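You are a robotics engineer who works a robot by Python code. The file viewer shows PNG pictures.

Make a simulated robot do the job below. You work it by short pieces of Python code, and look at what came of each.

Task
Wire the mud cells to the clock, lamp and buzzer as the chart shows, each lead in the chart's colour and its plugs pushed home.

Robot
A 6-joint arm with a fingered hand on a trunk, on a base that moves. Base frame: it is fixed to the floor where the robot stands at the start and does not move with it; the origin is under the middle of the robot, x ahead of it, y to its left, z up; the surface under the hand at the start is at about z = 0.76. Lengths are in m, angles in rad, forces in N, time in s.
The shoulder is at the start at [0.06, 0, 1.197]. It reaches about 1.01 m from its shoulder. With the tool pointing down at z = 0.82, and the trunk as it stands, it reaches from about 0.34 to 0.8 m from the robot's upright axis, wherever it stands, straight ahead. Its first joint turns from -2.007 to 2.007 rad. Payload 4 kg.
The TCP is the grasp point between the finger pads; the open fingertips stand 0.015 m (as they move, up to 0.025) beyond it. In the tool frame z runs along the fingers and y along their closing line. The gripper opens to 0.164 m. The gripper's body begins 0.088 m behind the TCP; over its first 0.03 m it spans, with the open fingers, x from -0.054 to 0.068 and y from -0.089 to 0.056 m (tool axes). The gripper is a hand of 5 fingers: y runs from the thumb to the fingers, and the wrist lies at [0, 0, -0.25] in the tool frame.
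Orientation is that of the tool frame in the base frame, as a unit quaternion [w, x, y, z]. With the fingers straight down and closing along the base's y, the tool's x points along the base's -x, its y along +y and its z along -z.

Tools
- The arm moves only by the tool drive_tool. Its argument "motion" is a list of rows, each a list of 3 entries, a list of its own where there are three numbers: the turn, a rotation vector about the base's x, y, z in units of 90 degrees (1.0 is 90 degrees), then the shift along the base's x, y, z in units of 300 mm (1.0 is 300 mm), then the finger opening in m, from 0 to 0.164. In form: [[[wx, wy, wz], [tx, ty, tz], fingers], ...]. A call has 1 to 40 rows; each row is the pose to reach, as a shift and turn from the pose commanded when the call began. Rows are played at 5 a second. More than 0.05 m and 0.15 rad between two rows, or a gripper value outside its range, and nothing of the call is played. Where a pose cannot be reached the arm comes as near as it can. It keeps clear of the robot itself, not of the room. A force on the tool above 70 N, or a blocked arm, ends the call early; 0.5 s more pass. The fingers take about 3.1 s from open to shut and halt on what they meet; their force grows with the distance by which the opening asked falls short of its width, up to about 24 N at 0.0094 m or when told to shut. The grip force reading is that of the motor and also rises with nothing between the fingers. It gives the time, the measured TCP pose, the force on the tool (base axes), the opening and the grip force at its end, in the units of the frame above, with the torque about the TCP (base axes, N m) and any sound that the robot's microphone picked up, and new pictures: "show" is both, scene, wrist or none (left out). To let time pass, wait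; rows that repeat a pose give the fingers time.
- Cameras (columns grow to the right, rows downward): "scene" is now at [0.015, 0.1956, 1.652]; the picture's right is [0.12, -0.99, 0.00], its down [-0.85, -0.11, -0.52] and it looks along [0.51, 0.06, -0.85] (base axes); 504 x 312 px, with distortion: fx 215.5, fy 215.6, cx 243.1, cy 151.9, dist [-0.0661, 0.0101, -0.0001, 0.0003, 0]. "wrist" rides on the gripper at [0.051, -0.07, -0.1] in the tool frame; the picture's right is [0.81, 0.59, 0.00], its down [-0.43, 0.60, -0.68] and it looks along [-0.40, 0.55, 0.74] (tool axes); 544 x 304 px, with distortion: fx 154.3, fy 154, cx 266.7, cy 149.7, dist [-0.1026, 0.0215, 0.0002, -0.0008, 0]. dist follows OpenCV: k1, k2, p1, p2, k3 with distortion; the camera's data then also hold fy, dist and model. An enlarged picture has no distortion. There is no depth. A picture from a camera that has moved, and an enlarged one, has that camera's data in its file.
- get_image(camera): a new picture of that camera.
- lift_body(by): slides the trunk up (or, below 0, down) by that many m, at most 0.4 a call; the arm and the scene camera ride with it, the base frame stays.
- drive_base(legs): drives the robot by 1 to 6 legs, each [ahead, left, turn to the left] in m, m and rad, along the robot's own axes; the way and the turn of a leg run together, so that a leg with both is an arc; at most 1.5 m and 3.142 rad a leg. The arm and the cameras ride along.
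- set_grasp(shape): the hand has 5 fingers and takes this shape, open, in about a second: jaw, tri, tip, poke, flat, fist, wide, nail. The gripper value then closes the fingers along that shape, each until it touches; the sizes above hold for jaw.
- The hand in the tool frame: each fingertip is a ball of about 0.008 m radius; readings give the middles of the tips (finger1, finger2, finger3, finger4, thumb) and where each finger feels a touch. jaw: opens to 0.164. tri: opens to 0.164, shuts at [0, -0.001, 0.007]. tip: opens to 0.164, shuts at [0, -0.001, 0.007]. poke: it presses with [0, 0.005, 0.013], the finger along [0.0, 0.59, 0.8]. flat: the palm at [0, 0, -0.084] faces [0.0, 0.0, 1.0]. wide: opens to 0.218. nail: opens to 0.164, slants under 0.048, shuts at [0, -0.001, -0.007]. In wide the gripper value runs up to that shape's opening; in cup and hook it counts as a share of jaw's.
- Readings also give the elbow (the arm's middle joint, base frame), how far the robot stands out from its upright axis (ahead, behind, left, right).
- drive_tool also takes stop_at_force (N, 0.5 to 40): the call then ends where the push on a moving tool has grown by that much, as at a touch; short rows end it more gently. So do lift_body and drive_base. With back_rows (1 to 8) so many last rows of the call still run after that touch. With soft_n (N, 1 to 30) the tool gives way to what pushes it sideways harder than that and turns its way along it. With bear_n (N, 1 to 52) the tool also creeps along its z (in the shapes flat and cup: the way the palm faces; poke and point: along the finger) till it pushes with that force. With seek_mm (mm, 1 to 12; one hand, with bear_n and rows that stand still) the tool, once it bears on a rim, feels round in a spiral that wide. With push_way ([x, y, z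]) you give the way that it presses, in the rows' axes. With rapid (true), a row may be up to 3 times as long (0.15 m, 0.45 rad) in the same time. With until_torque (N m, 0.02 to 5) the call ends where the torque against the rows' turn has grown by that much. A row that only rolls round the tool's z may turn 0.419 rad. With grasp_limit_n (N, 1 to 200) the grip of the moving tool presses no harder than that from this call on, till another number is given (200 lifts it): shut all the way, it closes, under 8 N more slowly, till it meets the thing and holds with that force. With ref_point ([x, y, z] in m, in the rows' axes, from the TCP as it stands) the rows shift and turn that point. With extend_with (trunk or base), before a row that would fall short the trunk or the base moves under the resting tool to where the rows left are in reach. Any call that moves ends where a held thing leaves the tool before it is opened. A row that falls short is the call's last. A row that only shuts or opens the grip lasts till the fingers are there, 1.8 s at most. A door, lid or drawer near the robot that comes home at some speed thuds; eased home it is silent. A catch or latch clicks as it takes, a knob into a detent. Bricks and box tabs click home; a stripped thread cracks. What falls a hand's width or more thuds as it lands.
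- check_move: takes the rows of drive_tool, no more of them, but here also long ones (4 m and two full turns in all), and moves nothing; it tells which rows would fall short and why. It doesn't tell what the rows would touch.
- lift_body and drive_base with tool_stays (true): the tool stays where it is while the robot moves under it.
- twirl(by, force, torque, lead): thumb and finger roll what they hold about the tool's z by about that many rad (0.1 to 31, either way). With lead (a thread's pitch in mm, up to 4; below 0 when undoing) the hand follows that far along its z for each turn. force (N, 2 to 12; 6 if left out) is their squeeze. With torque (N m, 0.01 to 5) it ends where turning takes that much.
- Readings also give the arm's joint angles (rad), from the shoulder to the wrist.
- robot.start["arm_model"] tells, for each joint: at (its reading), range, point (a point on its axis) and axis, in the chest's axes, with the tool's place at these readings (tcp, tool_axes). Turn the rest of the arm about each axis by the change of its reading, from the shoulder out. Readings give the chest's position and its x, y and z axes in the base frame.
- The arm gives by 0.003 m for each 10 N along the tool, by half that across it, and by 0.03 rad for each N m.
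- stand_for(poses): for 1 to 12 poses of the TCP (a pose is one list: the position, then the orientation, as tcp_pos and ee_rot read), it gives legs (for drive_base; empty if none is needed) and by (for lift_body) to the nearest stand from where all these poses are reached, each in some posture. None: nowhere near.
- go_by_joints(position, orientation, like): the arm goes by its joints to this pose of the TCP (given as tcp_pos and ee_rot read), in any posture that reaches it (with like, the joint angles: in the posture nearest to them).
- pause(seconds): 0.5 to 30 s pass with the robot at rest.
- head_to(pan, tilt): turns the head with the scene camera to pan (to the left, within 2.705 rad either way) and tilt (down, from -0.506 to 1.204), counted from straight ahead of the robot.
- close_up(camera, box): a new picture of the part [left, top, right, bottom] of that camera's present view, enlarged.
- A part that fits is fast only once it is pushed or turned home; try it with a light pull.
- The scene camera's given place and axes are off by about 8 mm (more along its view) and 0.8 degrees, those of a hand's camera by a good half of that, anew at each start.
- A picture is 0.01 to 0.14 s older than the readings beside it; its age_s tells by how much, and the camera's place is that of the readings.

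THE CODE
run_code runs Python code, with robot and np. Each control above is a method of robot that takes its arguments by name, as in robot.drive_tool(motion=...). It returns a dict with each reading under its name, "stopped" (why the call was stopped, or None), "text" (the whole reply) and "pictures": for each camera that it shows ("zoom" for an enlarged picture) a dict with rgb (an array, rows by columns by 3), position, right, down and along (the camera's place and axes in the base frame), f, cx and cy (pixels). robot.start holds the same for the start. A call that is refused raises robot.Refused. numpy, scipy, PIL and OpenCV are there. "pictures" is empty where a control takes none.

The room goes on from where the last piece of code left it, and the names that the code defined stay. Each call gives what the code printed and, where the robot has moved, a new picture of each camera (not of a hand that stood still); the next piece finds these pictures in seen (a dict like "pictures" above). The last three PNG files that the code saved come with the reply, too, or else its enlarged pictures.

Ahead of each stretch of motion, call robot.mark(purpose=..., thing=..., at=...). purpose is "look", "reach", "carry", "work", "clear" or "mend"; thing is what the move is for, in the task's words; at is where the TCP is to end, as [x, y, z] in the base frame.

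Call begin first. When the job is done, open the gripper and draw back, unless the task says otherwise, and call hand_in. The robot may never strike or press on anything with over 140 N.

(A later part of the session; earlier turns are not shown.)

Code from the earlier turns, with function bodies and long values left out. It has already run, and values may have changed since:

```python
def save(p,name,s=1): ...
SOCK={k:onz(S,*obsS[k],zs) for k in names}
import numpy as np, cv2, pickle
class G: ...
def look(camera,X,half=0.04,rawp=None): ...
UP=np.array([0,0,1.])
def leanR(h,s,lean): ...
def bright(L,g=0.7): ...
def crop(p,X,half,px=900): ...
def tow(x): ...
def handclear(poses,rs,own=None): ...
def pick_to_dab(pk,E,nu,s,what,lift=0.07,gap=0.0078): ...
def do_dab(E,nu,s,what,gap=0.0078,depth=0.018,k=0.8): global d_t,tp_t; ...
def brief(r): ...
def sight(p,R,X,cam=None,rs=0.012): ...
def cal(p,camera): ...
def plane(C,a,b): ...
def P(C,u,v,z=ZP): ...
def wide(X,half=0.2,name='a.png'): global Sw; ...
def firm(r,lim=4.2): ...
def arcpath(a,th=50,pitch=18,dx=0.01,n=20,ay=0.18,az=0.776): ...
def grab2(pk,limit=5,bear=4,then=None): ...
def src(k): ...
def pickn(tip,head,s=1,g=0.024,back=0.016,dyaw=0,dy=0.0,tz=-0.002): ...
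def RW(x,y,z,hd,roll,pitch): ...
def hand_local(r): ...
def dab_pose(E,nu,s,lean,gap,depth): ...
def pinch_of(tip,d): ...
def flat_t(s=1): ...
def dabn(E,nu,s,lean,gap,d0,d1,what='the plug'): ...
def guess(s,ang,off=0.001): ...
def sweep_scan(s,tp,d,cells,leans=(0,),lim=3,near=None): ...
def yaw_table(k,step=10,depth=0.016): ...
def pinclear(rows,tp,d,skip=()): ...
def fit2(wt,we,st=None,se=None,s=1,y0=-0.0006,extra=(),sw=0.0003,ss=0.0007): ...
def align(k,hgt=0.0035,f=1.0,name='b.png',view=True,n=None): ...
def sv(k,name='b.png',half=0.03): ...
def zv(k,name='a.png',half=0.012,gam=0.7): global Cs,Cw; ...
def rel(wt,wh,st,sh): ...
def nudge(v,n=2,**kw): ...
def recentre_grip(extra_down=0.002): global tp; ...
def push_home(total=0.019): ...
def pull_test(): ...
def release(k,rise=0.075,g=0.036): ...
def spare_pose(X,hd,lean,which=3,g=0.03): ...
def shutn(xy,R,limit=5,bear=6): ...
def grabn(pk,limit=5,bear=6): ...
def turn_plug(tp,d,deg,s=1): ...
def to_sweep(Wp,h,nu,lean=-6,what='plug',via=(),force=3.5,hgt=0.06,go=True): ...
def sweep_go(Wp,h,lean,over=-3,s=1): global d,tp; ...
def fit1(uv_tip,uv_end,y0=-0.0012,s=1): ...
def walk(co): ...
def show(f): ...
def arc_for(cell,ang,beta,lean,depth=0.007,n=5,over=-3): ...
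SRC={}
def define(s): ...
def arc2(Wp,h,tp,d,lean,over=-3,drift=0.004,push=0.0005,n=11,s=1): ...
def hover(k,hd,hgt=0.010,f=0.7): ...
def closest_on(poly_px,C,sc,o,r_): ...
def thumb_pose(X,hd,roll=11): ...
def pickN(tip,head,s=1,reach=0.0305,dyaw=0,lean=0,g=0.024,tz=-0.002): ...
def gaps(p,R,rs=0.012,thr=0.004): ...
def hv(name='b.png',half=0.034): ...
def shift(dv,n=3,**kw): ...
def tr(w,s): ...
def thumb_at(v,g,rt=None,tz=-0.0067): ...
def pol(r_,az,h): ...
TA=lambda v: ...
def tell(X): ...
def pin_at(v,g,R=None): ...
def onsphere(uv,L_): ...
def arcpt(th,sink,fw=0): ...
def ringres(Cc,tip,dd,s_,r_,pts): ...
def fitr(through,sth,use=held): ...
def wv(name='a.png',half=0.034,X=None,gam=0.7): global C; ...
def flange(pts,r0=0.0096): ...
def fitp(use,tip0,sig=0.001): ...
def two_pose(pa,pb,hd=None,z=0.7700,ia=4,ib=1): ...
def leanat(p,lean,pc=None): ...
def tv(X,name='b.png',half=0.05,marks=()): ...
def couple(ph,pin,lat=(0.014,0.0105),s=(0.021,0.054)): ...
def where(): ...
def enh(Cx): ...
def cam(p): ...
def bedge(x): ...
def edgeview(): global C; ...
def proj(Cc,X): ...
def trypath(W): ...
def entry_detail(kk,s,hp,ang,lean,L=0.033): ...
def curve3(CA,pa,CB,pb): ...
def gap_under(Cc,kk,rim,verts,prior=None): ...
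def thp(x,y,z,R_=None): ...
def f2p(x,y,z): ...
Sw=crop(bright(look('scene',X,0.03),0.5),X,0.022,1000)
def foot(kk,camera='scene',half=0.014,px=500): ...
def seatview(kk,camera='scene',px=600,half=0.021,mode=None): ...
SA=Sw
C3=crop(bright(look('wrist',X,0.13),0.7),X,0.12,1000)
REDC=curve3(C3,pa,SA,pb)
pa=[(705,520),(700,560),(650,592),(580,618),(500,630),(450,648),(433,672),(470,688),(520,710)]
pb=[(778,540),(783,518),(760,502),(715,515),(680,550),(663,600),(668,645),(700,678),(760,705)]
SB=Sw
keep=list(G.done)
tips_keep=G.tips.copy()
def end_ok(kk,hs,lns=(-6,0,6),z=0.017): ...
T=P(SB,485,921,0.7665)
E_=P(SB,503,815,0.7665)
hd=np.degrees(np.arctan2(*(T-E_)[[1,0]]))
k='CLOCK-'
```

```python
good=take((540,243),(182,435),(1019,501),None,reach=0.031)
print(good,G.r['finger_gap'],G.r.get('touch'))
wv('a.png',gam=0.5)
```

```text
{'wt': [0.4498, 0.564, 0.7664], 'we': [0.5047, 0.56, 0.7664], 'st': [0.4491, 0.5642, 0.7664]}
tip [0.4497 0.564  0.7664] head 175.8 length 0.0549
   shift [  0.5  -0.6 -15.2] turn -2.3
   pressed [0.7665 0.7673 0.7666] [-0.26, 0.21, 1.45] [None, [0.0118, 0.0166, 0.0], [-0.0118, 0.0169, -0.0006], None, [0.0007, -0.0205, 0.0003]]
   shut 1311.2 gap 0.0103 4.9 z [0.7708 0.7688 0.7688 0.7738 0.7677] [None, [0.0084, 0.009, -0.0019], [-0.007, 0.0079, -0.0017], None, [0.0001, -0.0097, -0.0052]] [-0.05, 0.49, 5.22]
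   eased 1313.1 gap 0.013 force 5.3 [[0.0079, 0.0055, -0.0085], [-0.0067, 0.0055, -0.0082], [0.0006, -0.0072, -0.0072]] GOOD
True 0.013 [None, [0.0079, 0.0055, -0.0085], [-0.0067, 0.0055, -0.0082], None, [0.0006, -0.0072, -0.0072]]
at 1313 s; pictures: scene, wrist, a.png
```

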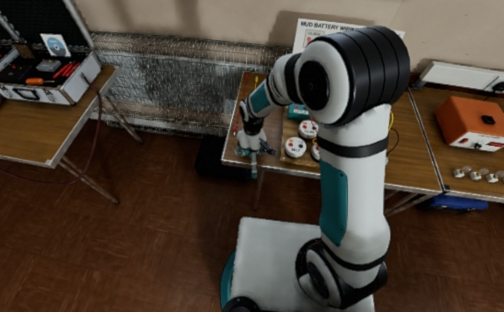

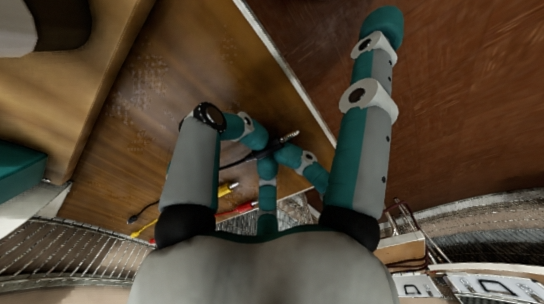

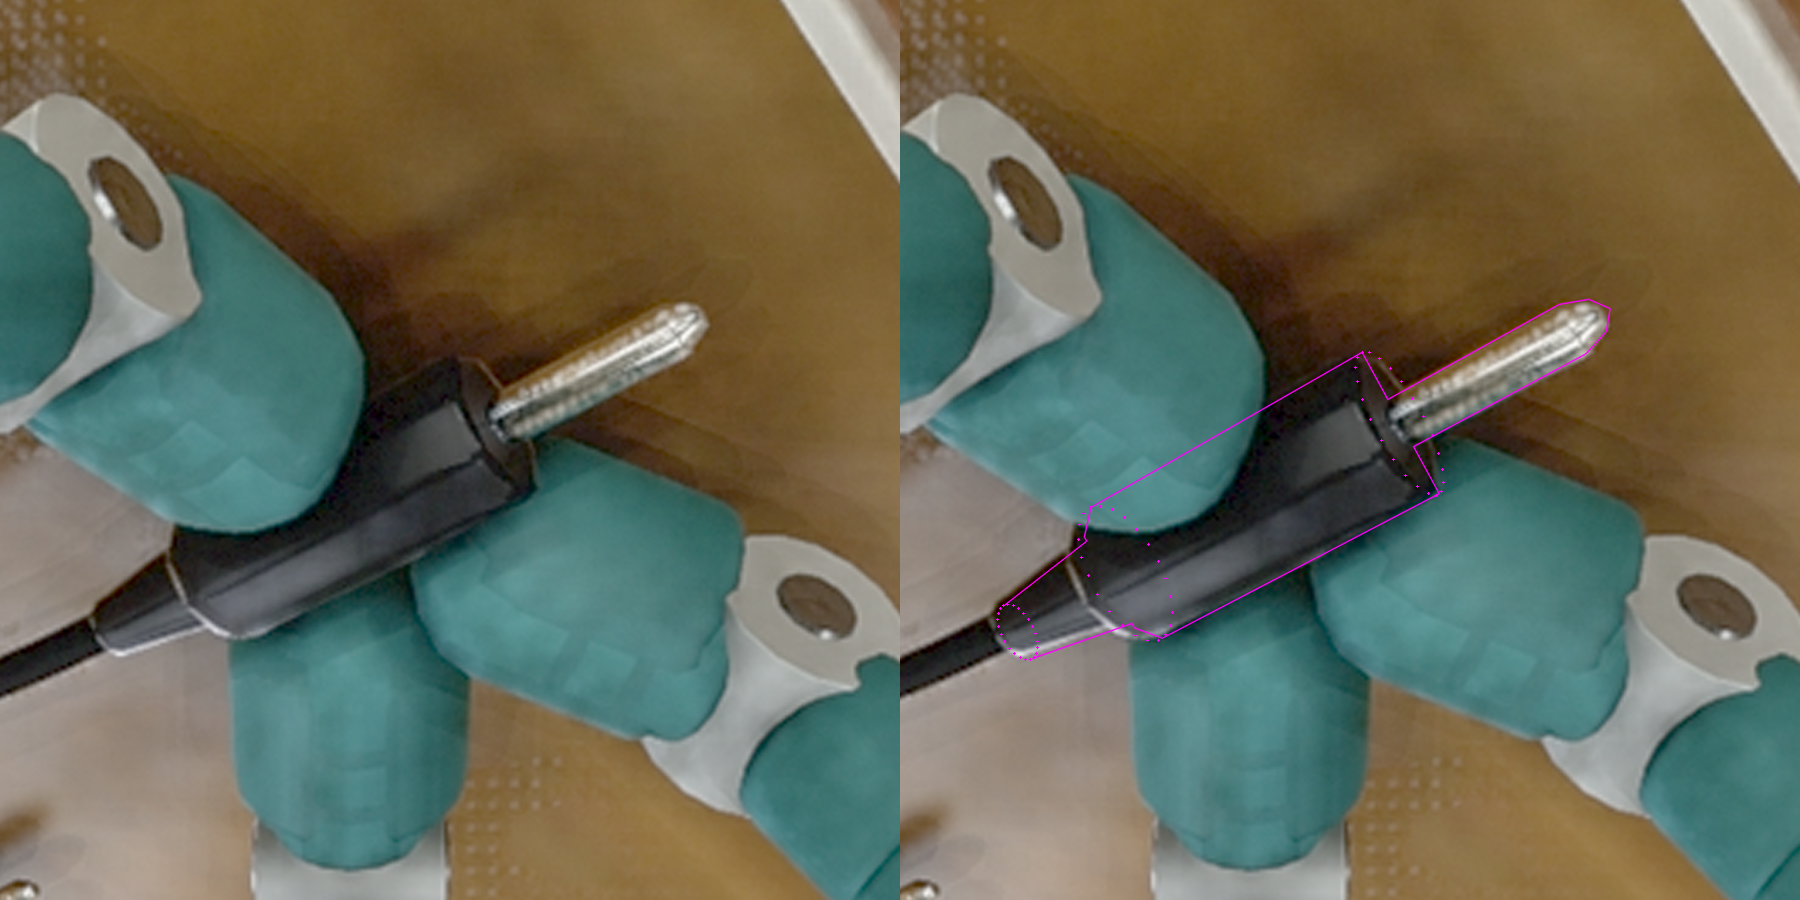

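```python
tp,d=fitw2((706,315),(108,635))
r=to_rim('SILT',160,[((0.470,0.553,0.815),175,6),((0.443,0.48,0.858),172,16)],'black plug',lean=20,dH=11,A=0.0215,ang=45)
wide([0.62,0.47,0.80],0.2,'a.png')
```

```text
tip [ 0.0317 -0.0016 -0.0058] len 0.0562 down -1.3 side -0.4 pinch [ 0.0001 -0.0014 -0.0051] to tip 0.0316 offs 3.1
   scaled 0.983 [ 0.032  -0.0028 -0.0075]
11 0.0 [0.06, 0.1, 0.1, 0.12, 0.06, 0.1] (np.float64(0.16), np.float64(0.61)) (np.float64(-1.0), np.float64(-0.2)) [(8.3, 'SILT', 'tip2', 9), (33.8, 'CLAY', 'spare3', 9), (35.2, 'table', 'spare0', 0), (39.2, 'board', 'tip1', 9)] (25.0, 'SILT', 9) | dab: SILT/fin2 0.6,SILT/tip2 -0.4,SILT/spare3 1.6,SILT/tip4 3.3
1315.9  tcp [0.446, 0.4093, 0.8156] F [-1.1, -1.3, 0.5] gap 0.0124 4.6 touch [None, [0.0083, 0.0041, -0.0084], [-0.008, 0.0039, -0.0078], None, [-0.0003, -0.008, -0.0075]]  j [-0.26, 0.1, 2.56, -0.74, 0.21, -0.45]
    off target mm [-0.1  0.1  0.3] deg [-0.05  0.02  0.02]
at 1316 s; pictures: scene, wrist, b.png, a.png
```

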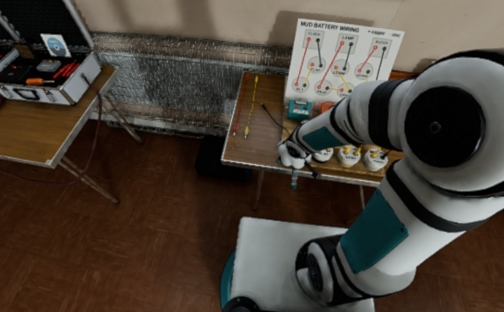

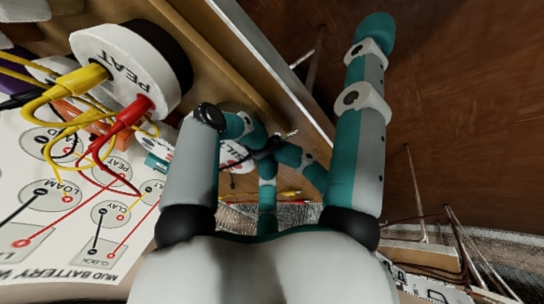

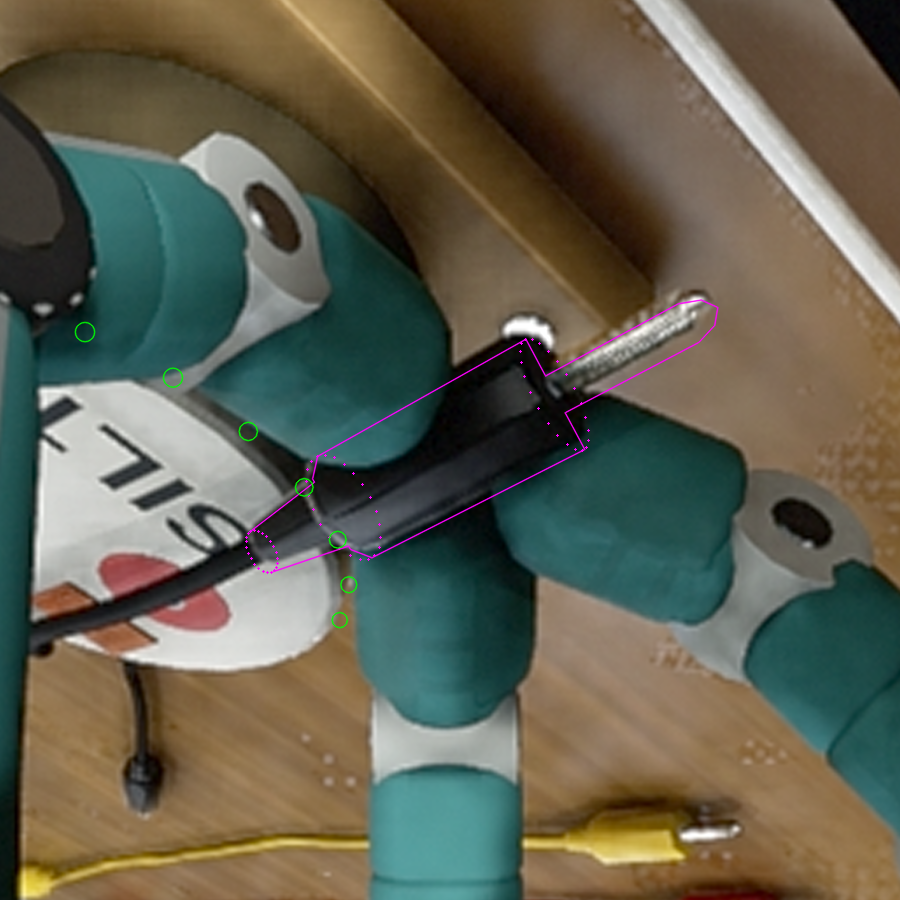

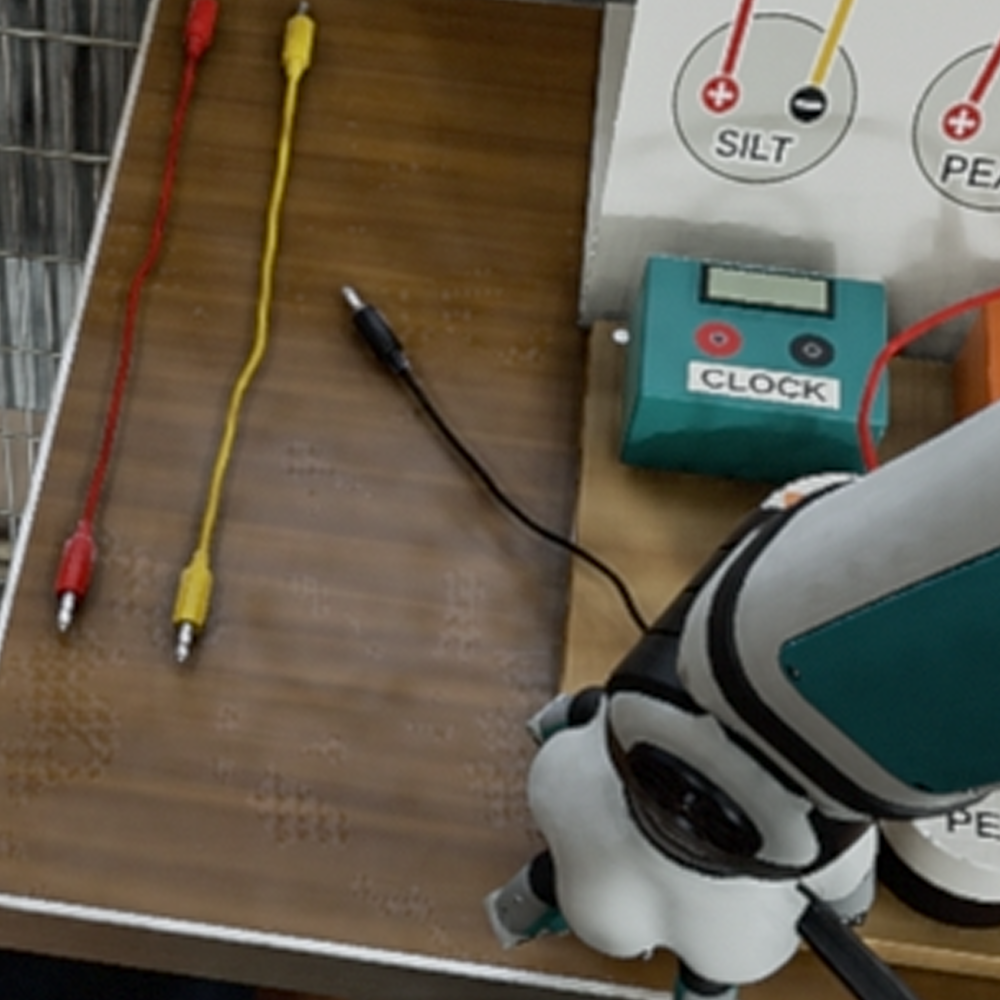

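```python
r=dab_now(A=0.0205,inward=0.0012,ang=47)
```

```text
SILT/fin2 -1.0,SILT/tip2 -2.3,SILT/spare3 2.6,SILT/tip4 1.2
1318.3  tcp [0.4563, 0.4076, 0.793] F [-1.3, 1.3, -0.5] gap 0.0099 3.3 touch [None, [0.0043, 0.0047, -0.007], [-0.0087, 0.0076, -0.0078], None, [0.0013, -0.0077, -0.0068]]  j [-0.24, 0.2, 2.53, -0.99, 0.16, -0.21]
    off target mm [-0.5  0.3 -1.1] deg [ 0.   -0.19  0.07]
at 1318 s; pictures: scene, wrist, b.png
```

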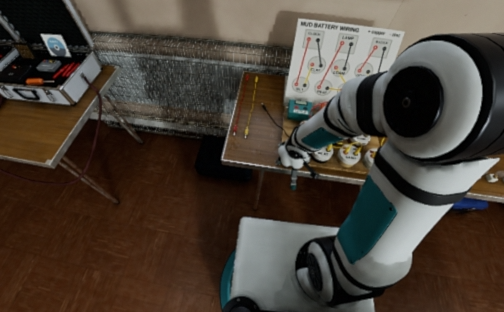

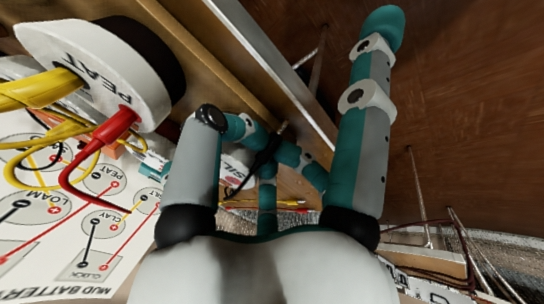

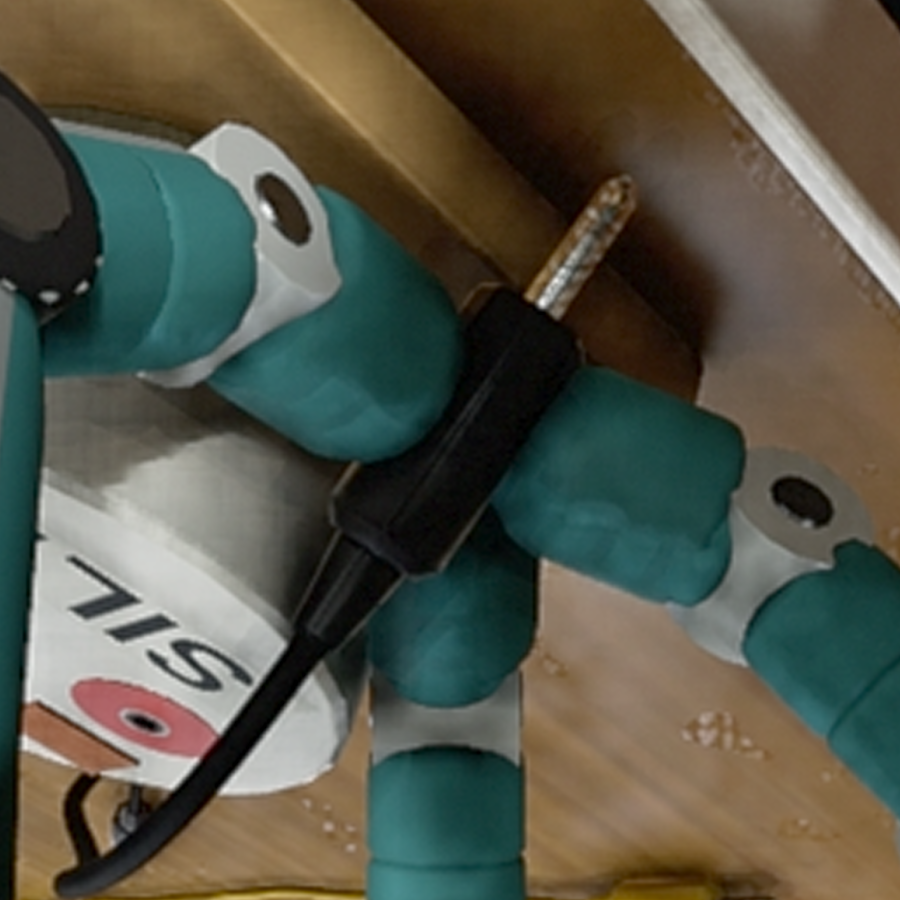

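```python
tp,d=fitw2((629,176),(318,642));print(G.tips.round(4).tolist())
pose_scan((12,15),(120,124,128,132))
```

```text
tip [ 0.0254 -0.0032  0.0171] len 0.0575 down 45.7 side -2.4 pinch [ 0.0001 -0.0017 -0.0088] to tip 0.0362 offs -1.0
   scaled 0.962 [ 0.0264 -0.0059  0.0124]
[[0.1013, -0.0323, -0.0028], [0.007, 0.0101, -0.0084], [-0.0072, 0.0102, -0.0075], [-0.1015, -0.0333, -0.0008], [-0.0006, -0.0111, -0.0072]]
lean 12 slant 58 120(h115): 14 CLOCK/spare0, up 7 pLAMP+/spare3, see 0 | 124(h119): 14 CLOCK/tip1, up 14 pLAMP+/spare3, see 3 | 128(h123): 14 CLOCK/tip1, up 15 CLOCK/tip1, see 8 | 132(h127): 14 CLOCK/tip1, up 15 CLOCK/tip1, see 11
lean 15 slant 61 120(h115): 14 CLOCK/spare0, up 6 pLAMP+/spare3, see -5 | 124(h119): 15 CLOCK/tip1, up 13 pLAMP+/spare3, see -4 | 128(h123): 15 CLOCK/tip1, up 15 CLOCK/tip1, see 1 | 132(h127): 15 CLOCK/tip1, up 15 CLOCK/tip1, see 6
at 1318 s; pictures: b.png
```

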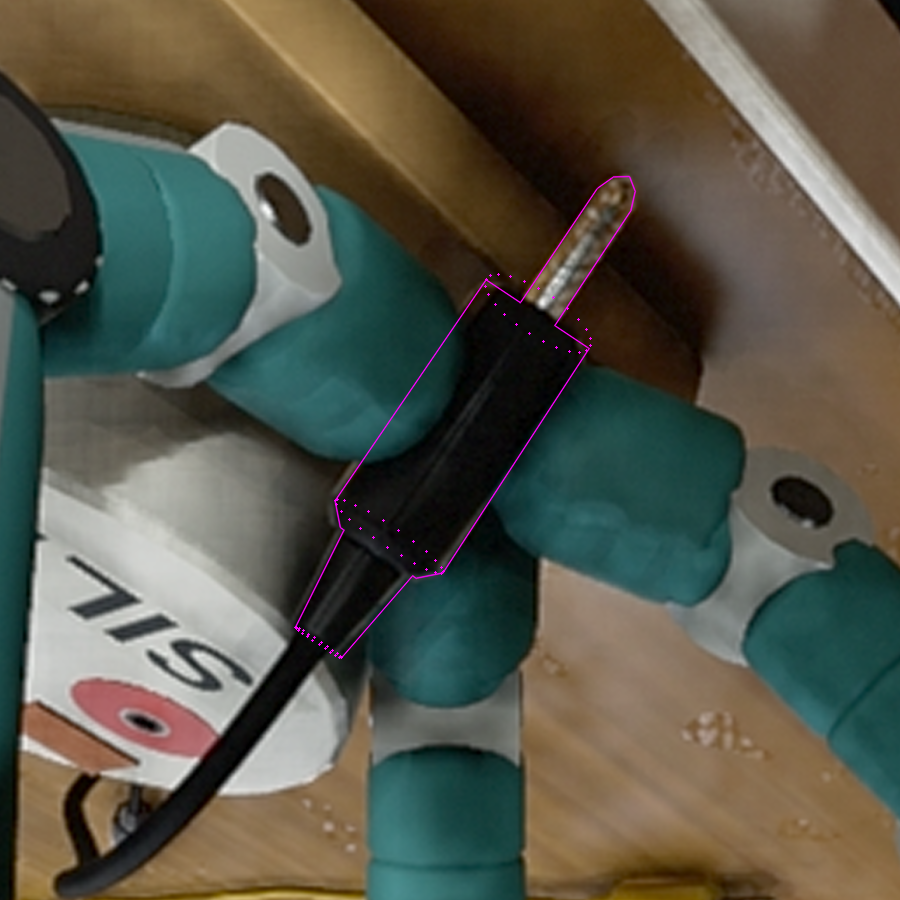

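```python
tp=np.array([0.0257,-0.0038,0.0155])
r=to_hole2(131,15,[((0.468,0.42,0.895),167,16),((0.555,0.415,0.965),150,11),((0.665,0.365,0.95),131,13)],'black plug to CLOCK−',h=0.006,out=0.005,rise=0.045,last=((0,0,0.055),(0,0,0.024),(0,0,0.008)))
wide([0.68,0.42,0.84],0.17,'c.png')
```

```text
23 0.0 [0.02, 0.06, 0.08, 0.2, 0.09, 0.2] (np.float64(0.18), np.float64(0.95)) (np.float64(-0.86), np.float64(-0.31)) [(19.4, 'CLAY', 'spare0', 19), (25.7, 'CLOCK', 'spare0', 19), (34.1, 'plug LAMP+', 'spare3', 19), (37.0, 'LAMPtop', 'spare3', 19)] (30.4, 'SILT', 0) | end:  [0.7124 0.3356 0.8487]
1323.3  tcp [0.7132, 0.3349, 0.8465] F [-0.5, -0.8, 0.9] gap 0.0093 3.0 touch [None, [0.0041, 0.0067, -0.0071], [-0.0033, 0.0073, -0.0091], None, [0.0009, -0.0077, -0.0087]]  j [-0.07, 0.67, 1.54, -0.31, 0.82, -0.37]
    off target mm [ 0.8 -0.7 -2.2] deg [-0.34  0.09  0.04]
at 1323 s; pictures: scene, wrist, a.png, b.png, c.png
```

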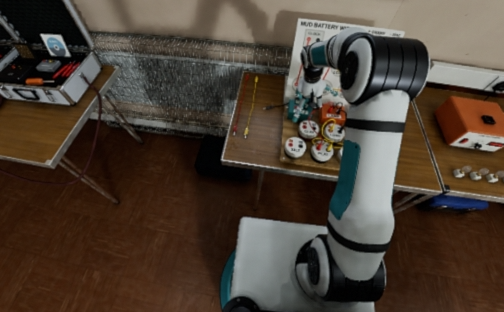

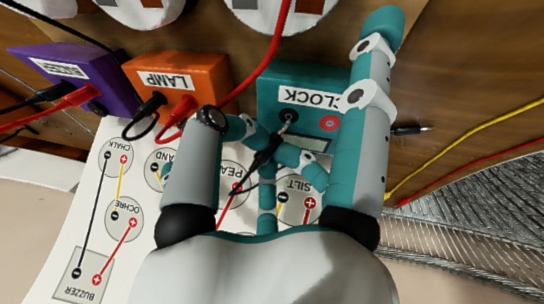

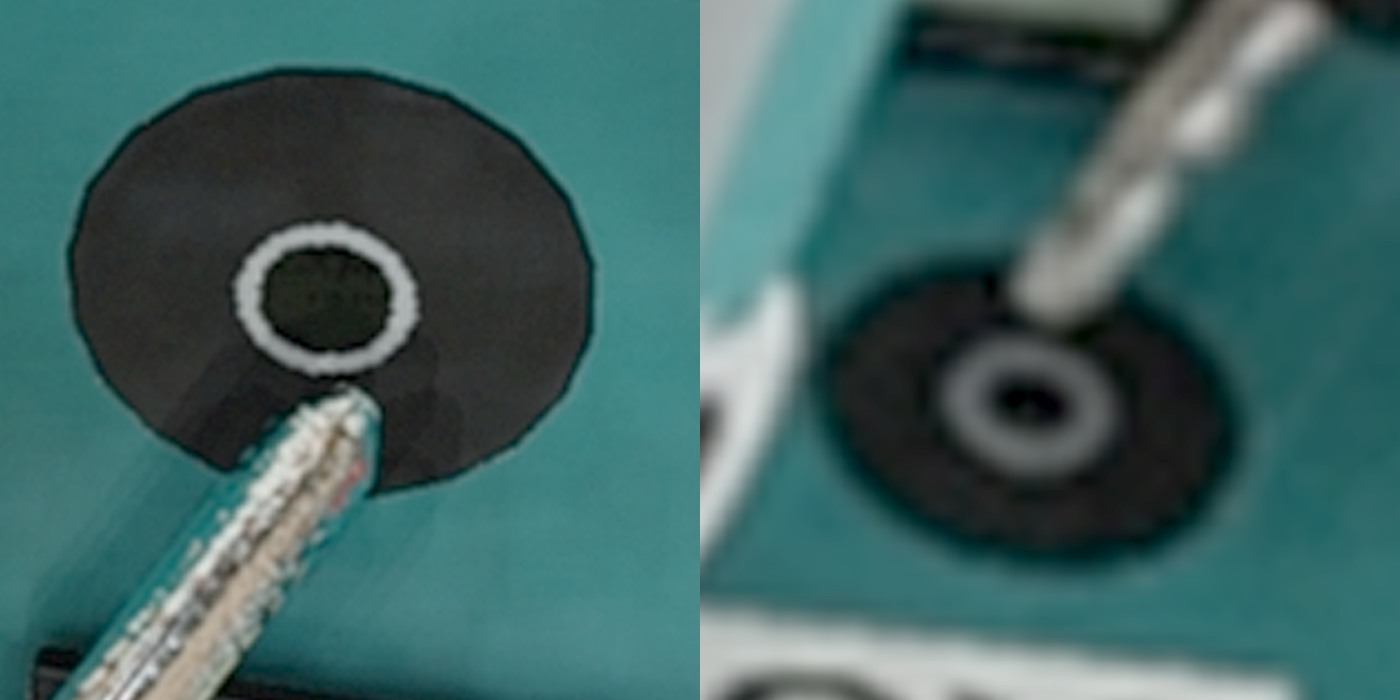

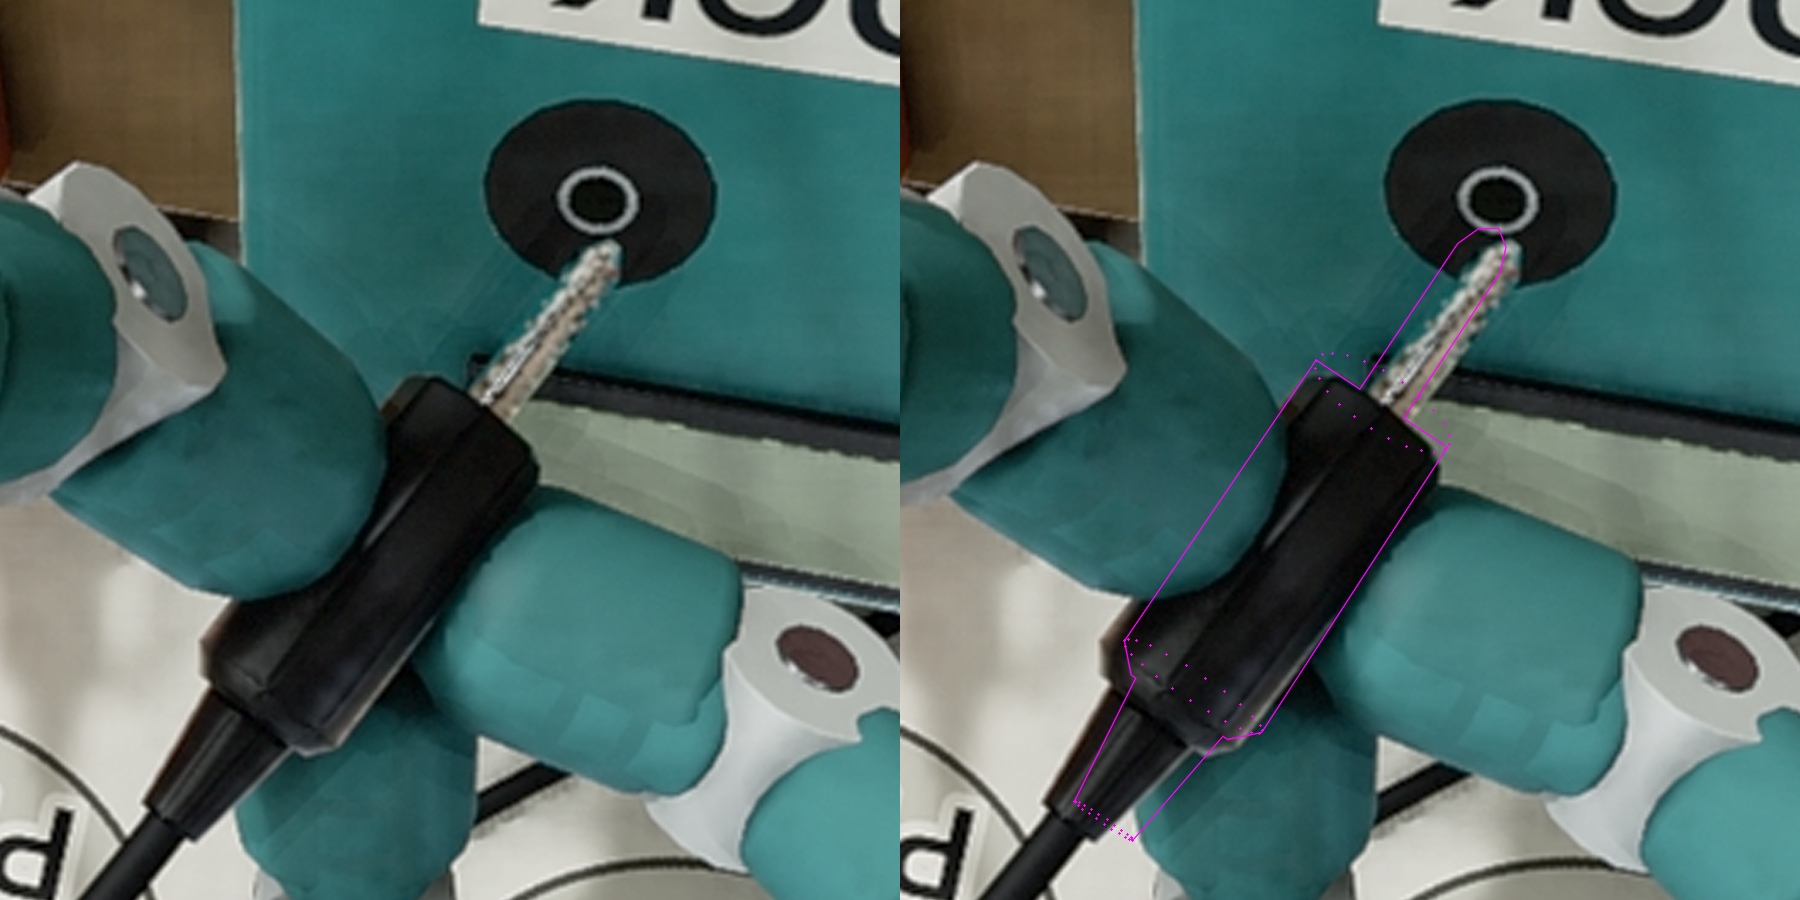

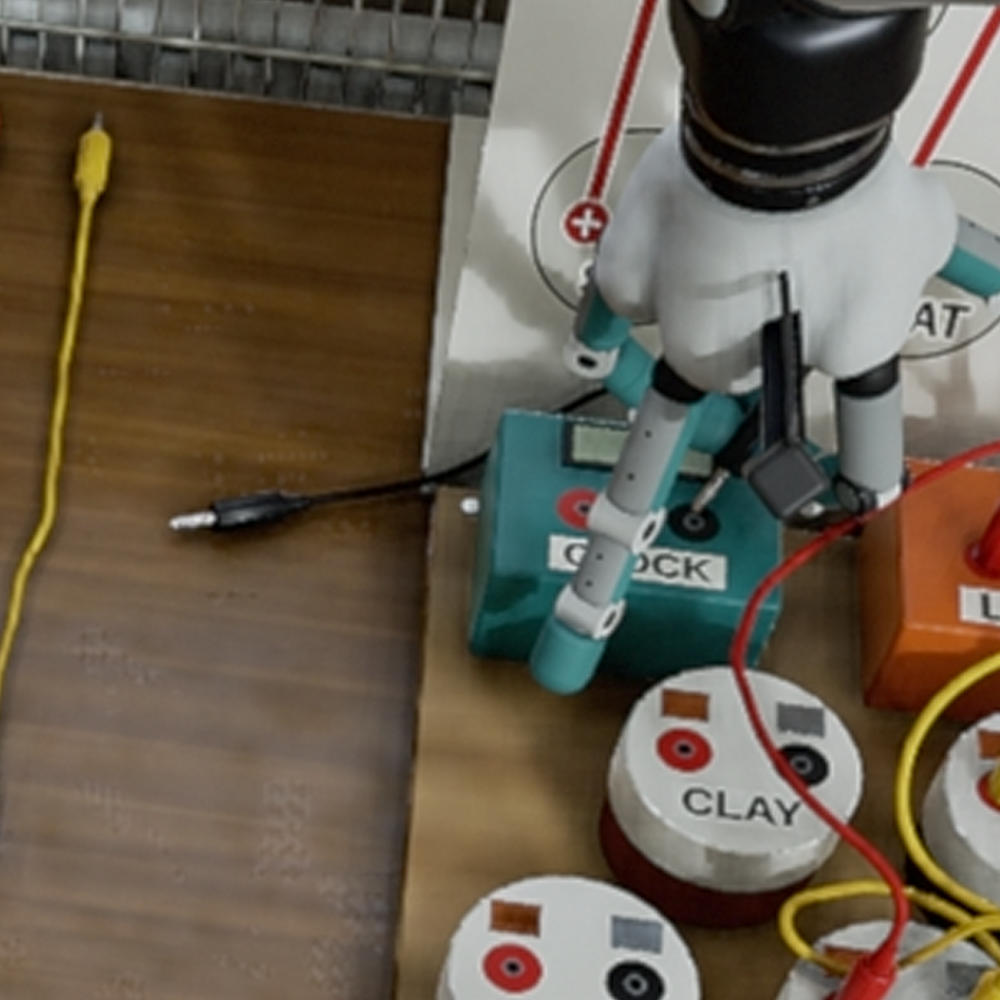

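```python
tp,d=fitw2((616,243),(170,820))
e=offset((362,391),(326,298),(1032,320),(1030,403))
```

```text
tip [ 0.0263 -0.0024  0.0145] len 0.0563 down 40.0 side -1.5 pinch [-0.0005 -0.0014 -0.008 ] to tip 0.0351 offs -0.0
   scaled 0.982 [ 0.0268 -0.0036  0.0124]
   model on the ray [-1.5  1.9  6.5] off the ray 0.2 slant 55.2
tip - hole mm [-2.48  1.93  7.58] miss 0.11 model [-0.3  0.8  6.5]
   e [-1.5  1.4  8.1]
at 1323 s; pictures: b.png
```

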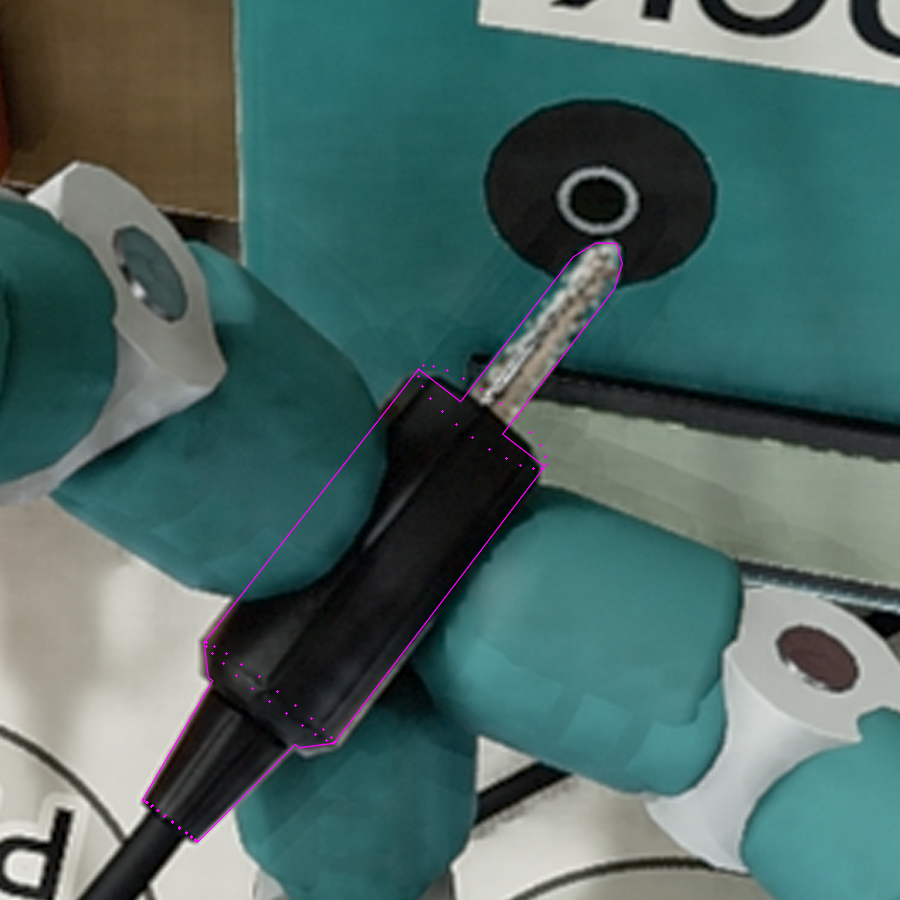

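```python
define('''
def enter4(e,what,more=5.0,need=1.5):
    w=G.R.apply(d);u=unit(w*[1,1,0]);a=cur();pe=tp-d*0.0013;G.spare='now'
    Rm=Rot.from_rotvec(np.cross(UP,u)*np.radians(more))*a[1];p_=a[0]+a[1].apply(pe)+u*0.0008-UP*0.0015-e-Rm.apply(pe)
    c=handclear([(p_,Rm,0)],0.012);print('   ',gaps(p_,Rm,rs=0.012,thr=0.01),joints([(p_,Rm,0)])['end'])
    if c[0]<need: print('NOT MOVED');return
    return enter3(e,what,more=more)
''')
r=enter4(e,'black plug',more=6)
```

```text
[-0.11, 0.66, 1.59, -0.47, 0.75, -0.2]
    [(17.6, 'CLOCK', 'tip1', 4), (18.5, 'CLAY', 'spare0', 1)]
1324.8  tcp [0.7126, 0.3339, 0.8409] F [-0.5, -0.2, 1.0] gap 0.0092 2.9 touch [None, [0.0041, 0.0056, -0.007], [-0.0033, 0.0067, -0.0101], None, [0.0011, -0.0084, -0.0078]]  j [-0.1, 0.66, 1.59, -0.47, 0.75, -0.2]
    off target mm [ 0.4 -2.5 -0.3] deg [-0.03 -0.04  0.01]
    [0.21, 0.04, 0.49]
at 1325 s; pictures: scene, wrist, a.png
```

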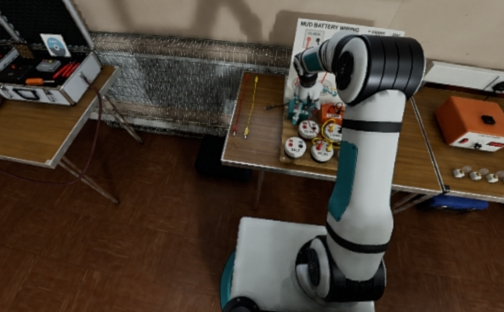

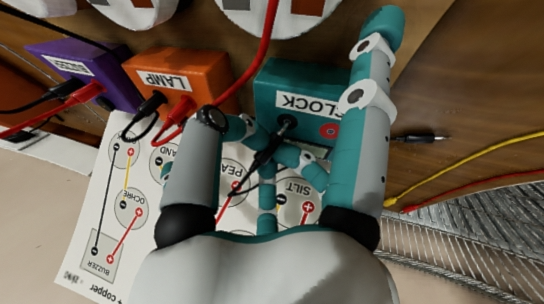

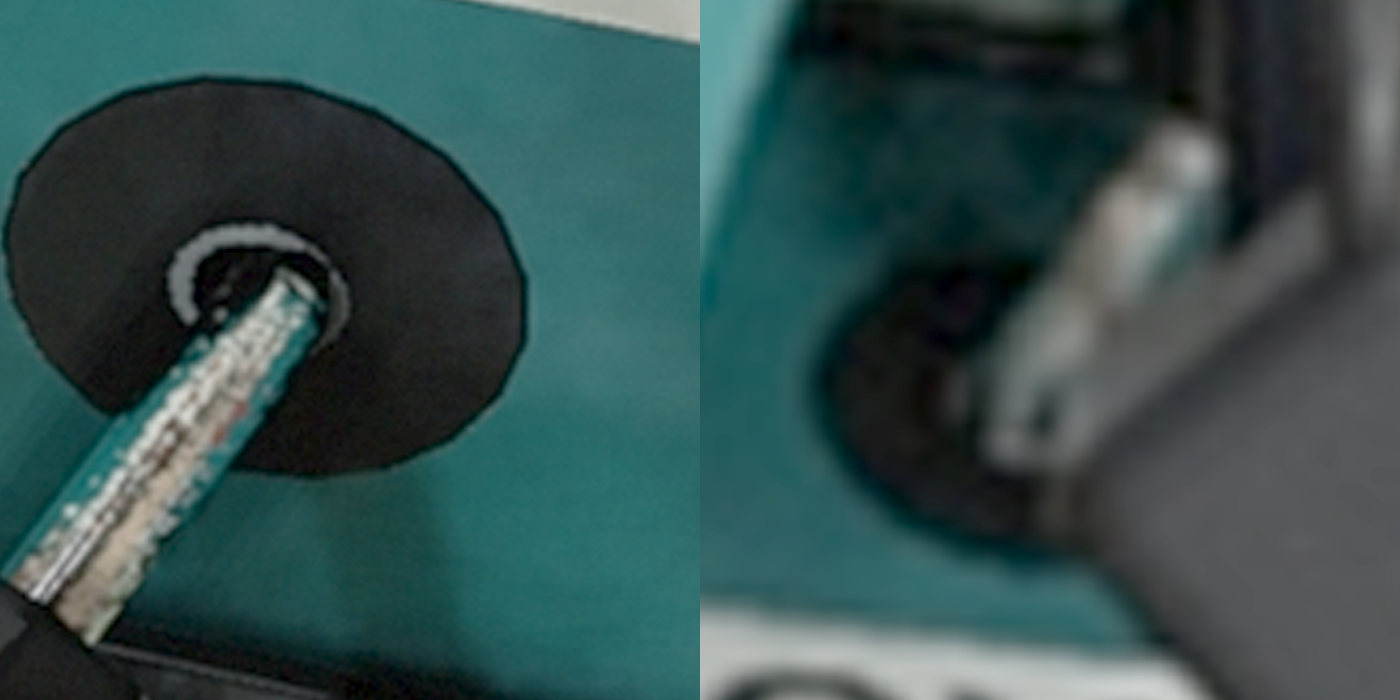

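```python
r=stand3(82,z1=-0.0046,shift=(-0.0002,0,-0.0006),gam=0.5)
```

```text
0.0084 [(17.3, 'CLOCK', 'tip1', 0), (22.6, 'CLAY', 'spare0', 0), (27.8, 'board', 'spare0', 0)]
1327.1  tcp [0.7038, 0.3458, 0.8398] F [0.3, 0.0, 0.2] gap 0.0078 0.0 touch [None, [0.0055, 0.0044, -0.0073], None, None, [0.0026, -0.007, -0.0044]]  j [-0.12, 0.64, 1.62, -0.48, 0.75, -0.18]
    off target mm [-0.8  0.3 -1.6] deg [ 0.01  0.2  -0.23]
    [0.1, 0.11, 0.26] [[0.1126, -0.0362, -0.0109], [0.008, 0.0099, -0.007], [-0.0076, 0.01, -0.007], [-0.113, -0.0361, -0.0111], [0.0005, -0.0129, -0.0074]]
at 1327 s; pictures: scene, wrist, a.png
```

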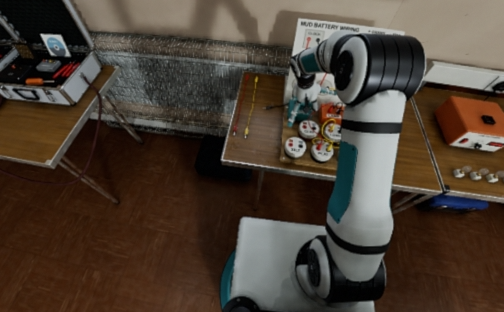

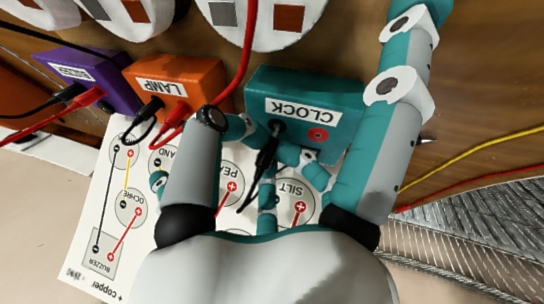

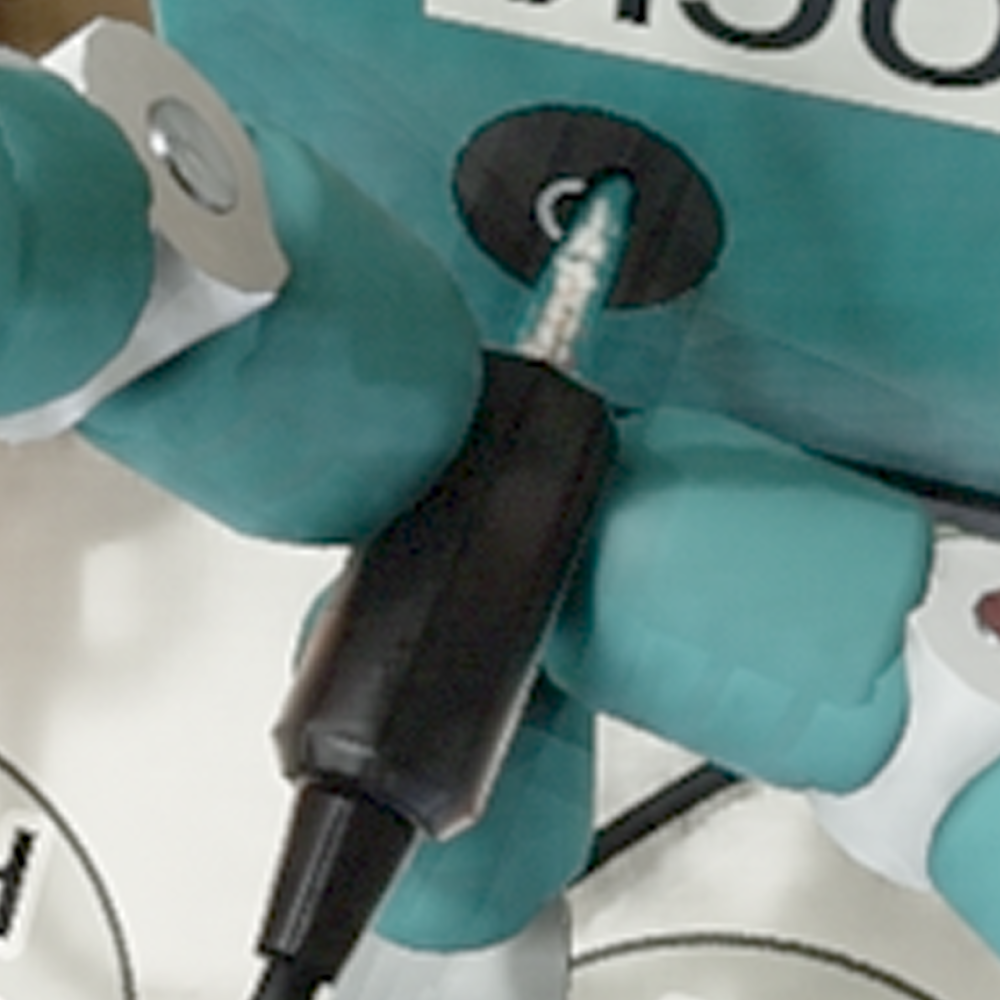

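```python
zv(k,'a.png',half=0.01,gam=0.5)
tp_,d_=tp.copy(),d.copy()
X=tow(np.array([0,0,-0.006]));C=crop(bright(look('wrist',X,0.05),0.5),X,0.04,900);save(C['rgb'],'c.png')
show(fit1);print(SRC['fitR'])
```

```text
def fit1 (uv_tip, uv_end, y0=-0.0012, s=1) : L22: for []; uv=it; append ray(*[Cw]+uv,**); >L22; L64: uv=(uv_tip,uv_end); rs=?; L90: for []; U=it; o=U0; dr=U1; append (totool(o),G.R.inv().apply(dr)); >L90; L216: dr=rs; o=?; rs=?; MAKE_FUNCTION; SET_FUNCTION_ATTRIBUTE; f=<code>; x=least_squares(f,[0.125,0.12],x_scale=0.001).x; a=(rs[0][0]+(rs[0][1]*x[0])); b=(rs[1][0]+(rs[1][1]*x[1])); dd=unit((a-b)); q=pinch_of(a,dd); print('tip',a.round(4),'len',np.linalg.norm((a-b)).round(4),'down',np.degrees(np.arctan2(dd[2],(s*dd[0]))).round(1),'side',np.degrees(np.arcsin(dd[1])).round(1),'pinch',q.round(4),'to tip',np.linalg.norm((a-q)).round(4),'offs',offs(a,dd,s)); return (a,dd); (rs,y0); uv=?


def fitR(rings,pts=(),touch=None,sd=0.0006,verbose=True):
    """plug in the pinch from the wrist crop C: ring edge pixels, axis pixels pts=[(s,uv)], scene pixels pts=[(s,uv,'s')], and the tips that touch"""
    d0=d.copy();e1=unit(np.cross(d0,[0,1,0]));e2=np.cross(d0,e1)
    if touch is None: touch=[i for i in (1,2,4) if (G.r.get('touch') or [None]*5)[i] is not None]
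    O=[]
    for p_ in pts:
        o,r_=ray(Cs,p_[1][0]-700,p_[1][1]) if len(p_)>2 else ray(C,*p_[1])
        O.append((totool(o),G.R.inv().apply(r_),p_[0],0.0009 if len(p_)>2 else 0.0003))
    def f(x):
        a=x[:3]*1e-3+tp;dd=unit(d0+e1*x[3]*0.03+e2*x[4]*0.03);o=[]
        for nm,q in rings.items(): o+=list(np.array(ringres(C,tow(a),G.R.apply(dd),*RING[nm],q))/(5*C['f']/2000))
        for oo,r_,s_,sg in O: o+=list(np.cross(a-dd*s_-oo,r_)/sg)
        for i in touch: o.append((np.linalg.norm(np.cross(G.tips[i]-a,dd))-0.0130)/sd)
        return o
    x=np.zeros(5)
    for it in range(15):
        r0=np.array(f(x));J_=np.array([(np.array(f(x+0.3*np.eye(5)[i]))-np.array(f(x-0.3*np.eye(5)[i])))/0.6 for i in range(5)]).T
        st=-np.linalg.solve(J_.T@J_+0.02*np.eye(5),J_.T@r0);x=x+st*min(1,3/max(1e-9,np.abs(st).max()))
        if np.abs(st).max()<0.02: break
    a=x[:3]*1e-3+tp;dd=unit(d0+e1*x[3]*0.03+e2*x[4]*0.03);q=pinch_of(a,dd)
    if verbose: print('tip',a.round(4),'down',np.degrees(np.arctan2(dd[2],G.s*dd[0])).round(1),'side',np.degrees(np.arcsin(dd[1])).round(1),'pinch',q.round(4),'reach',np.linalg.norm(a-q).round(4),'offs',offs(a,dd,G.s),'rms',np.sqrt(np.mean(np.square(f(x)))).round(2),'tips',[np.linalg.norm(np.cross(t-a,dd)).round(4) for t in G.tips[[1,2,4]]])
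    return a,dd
at 1327 s; pictures: a.png, c.png
```

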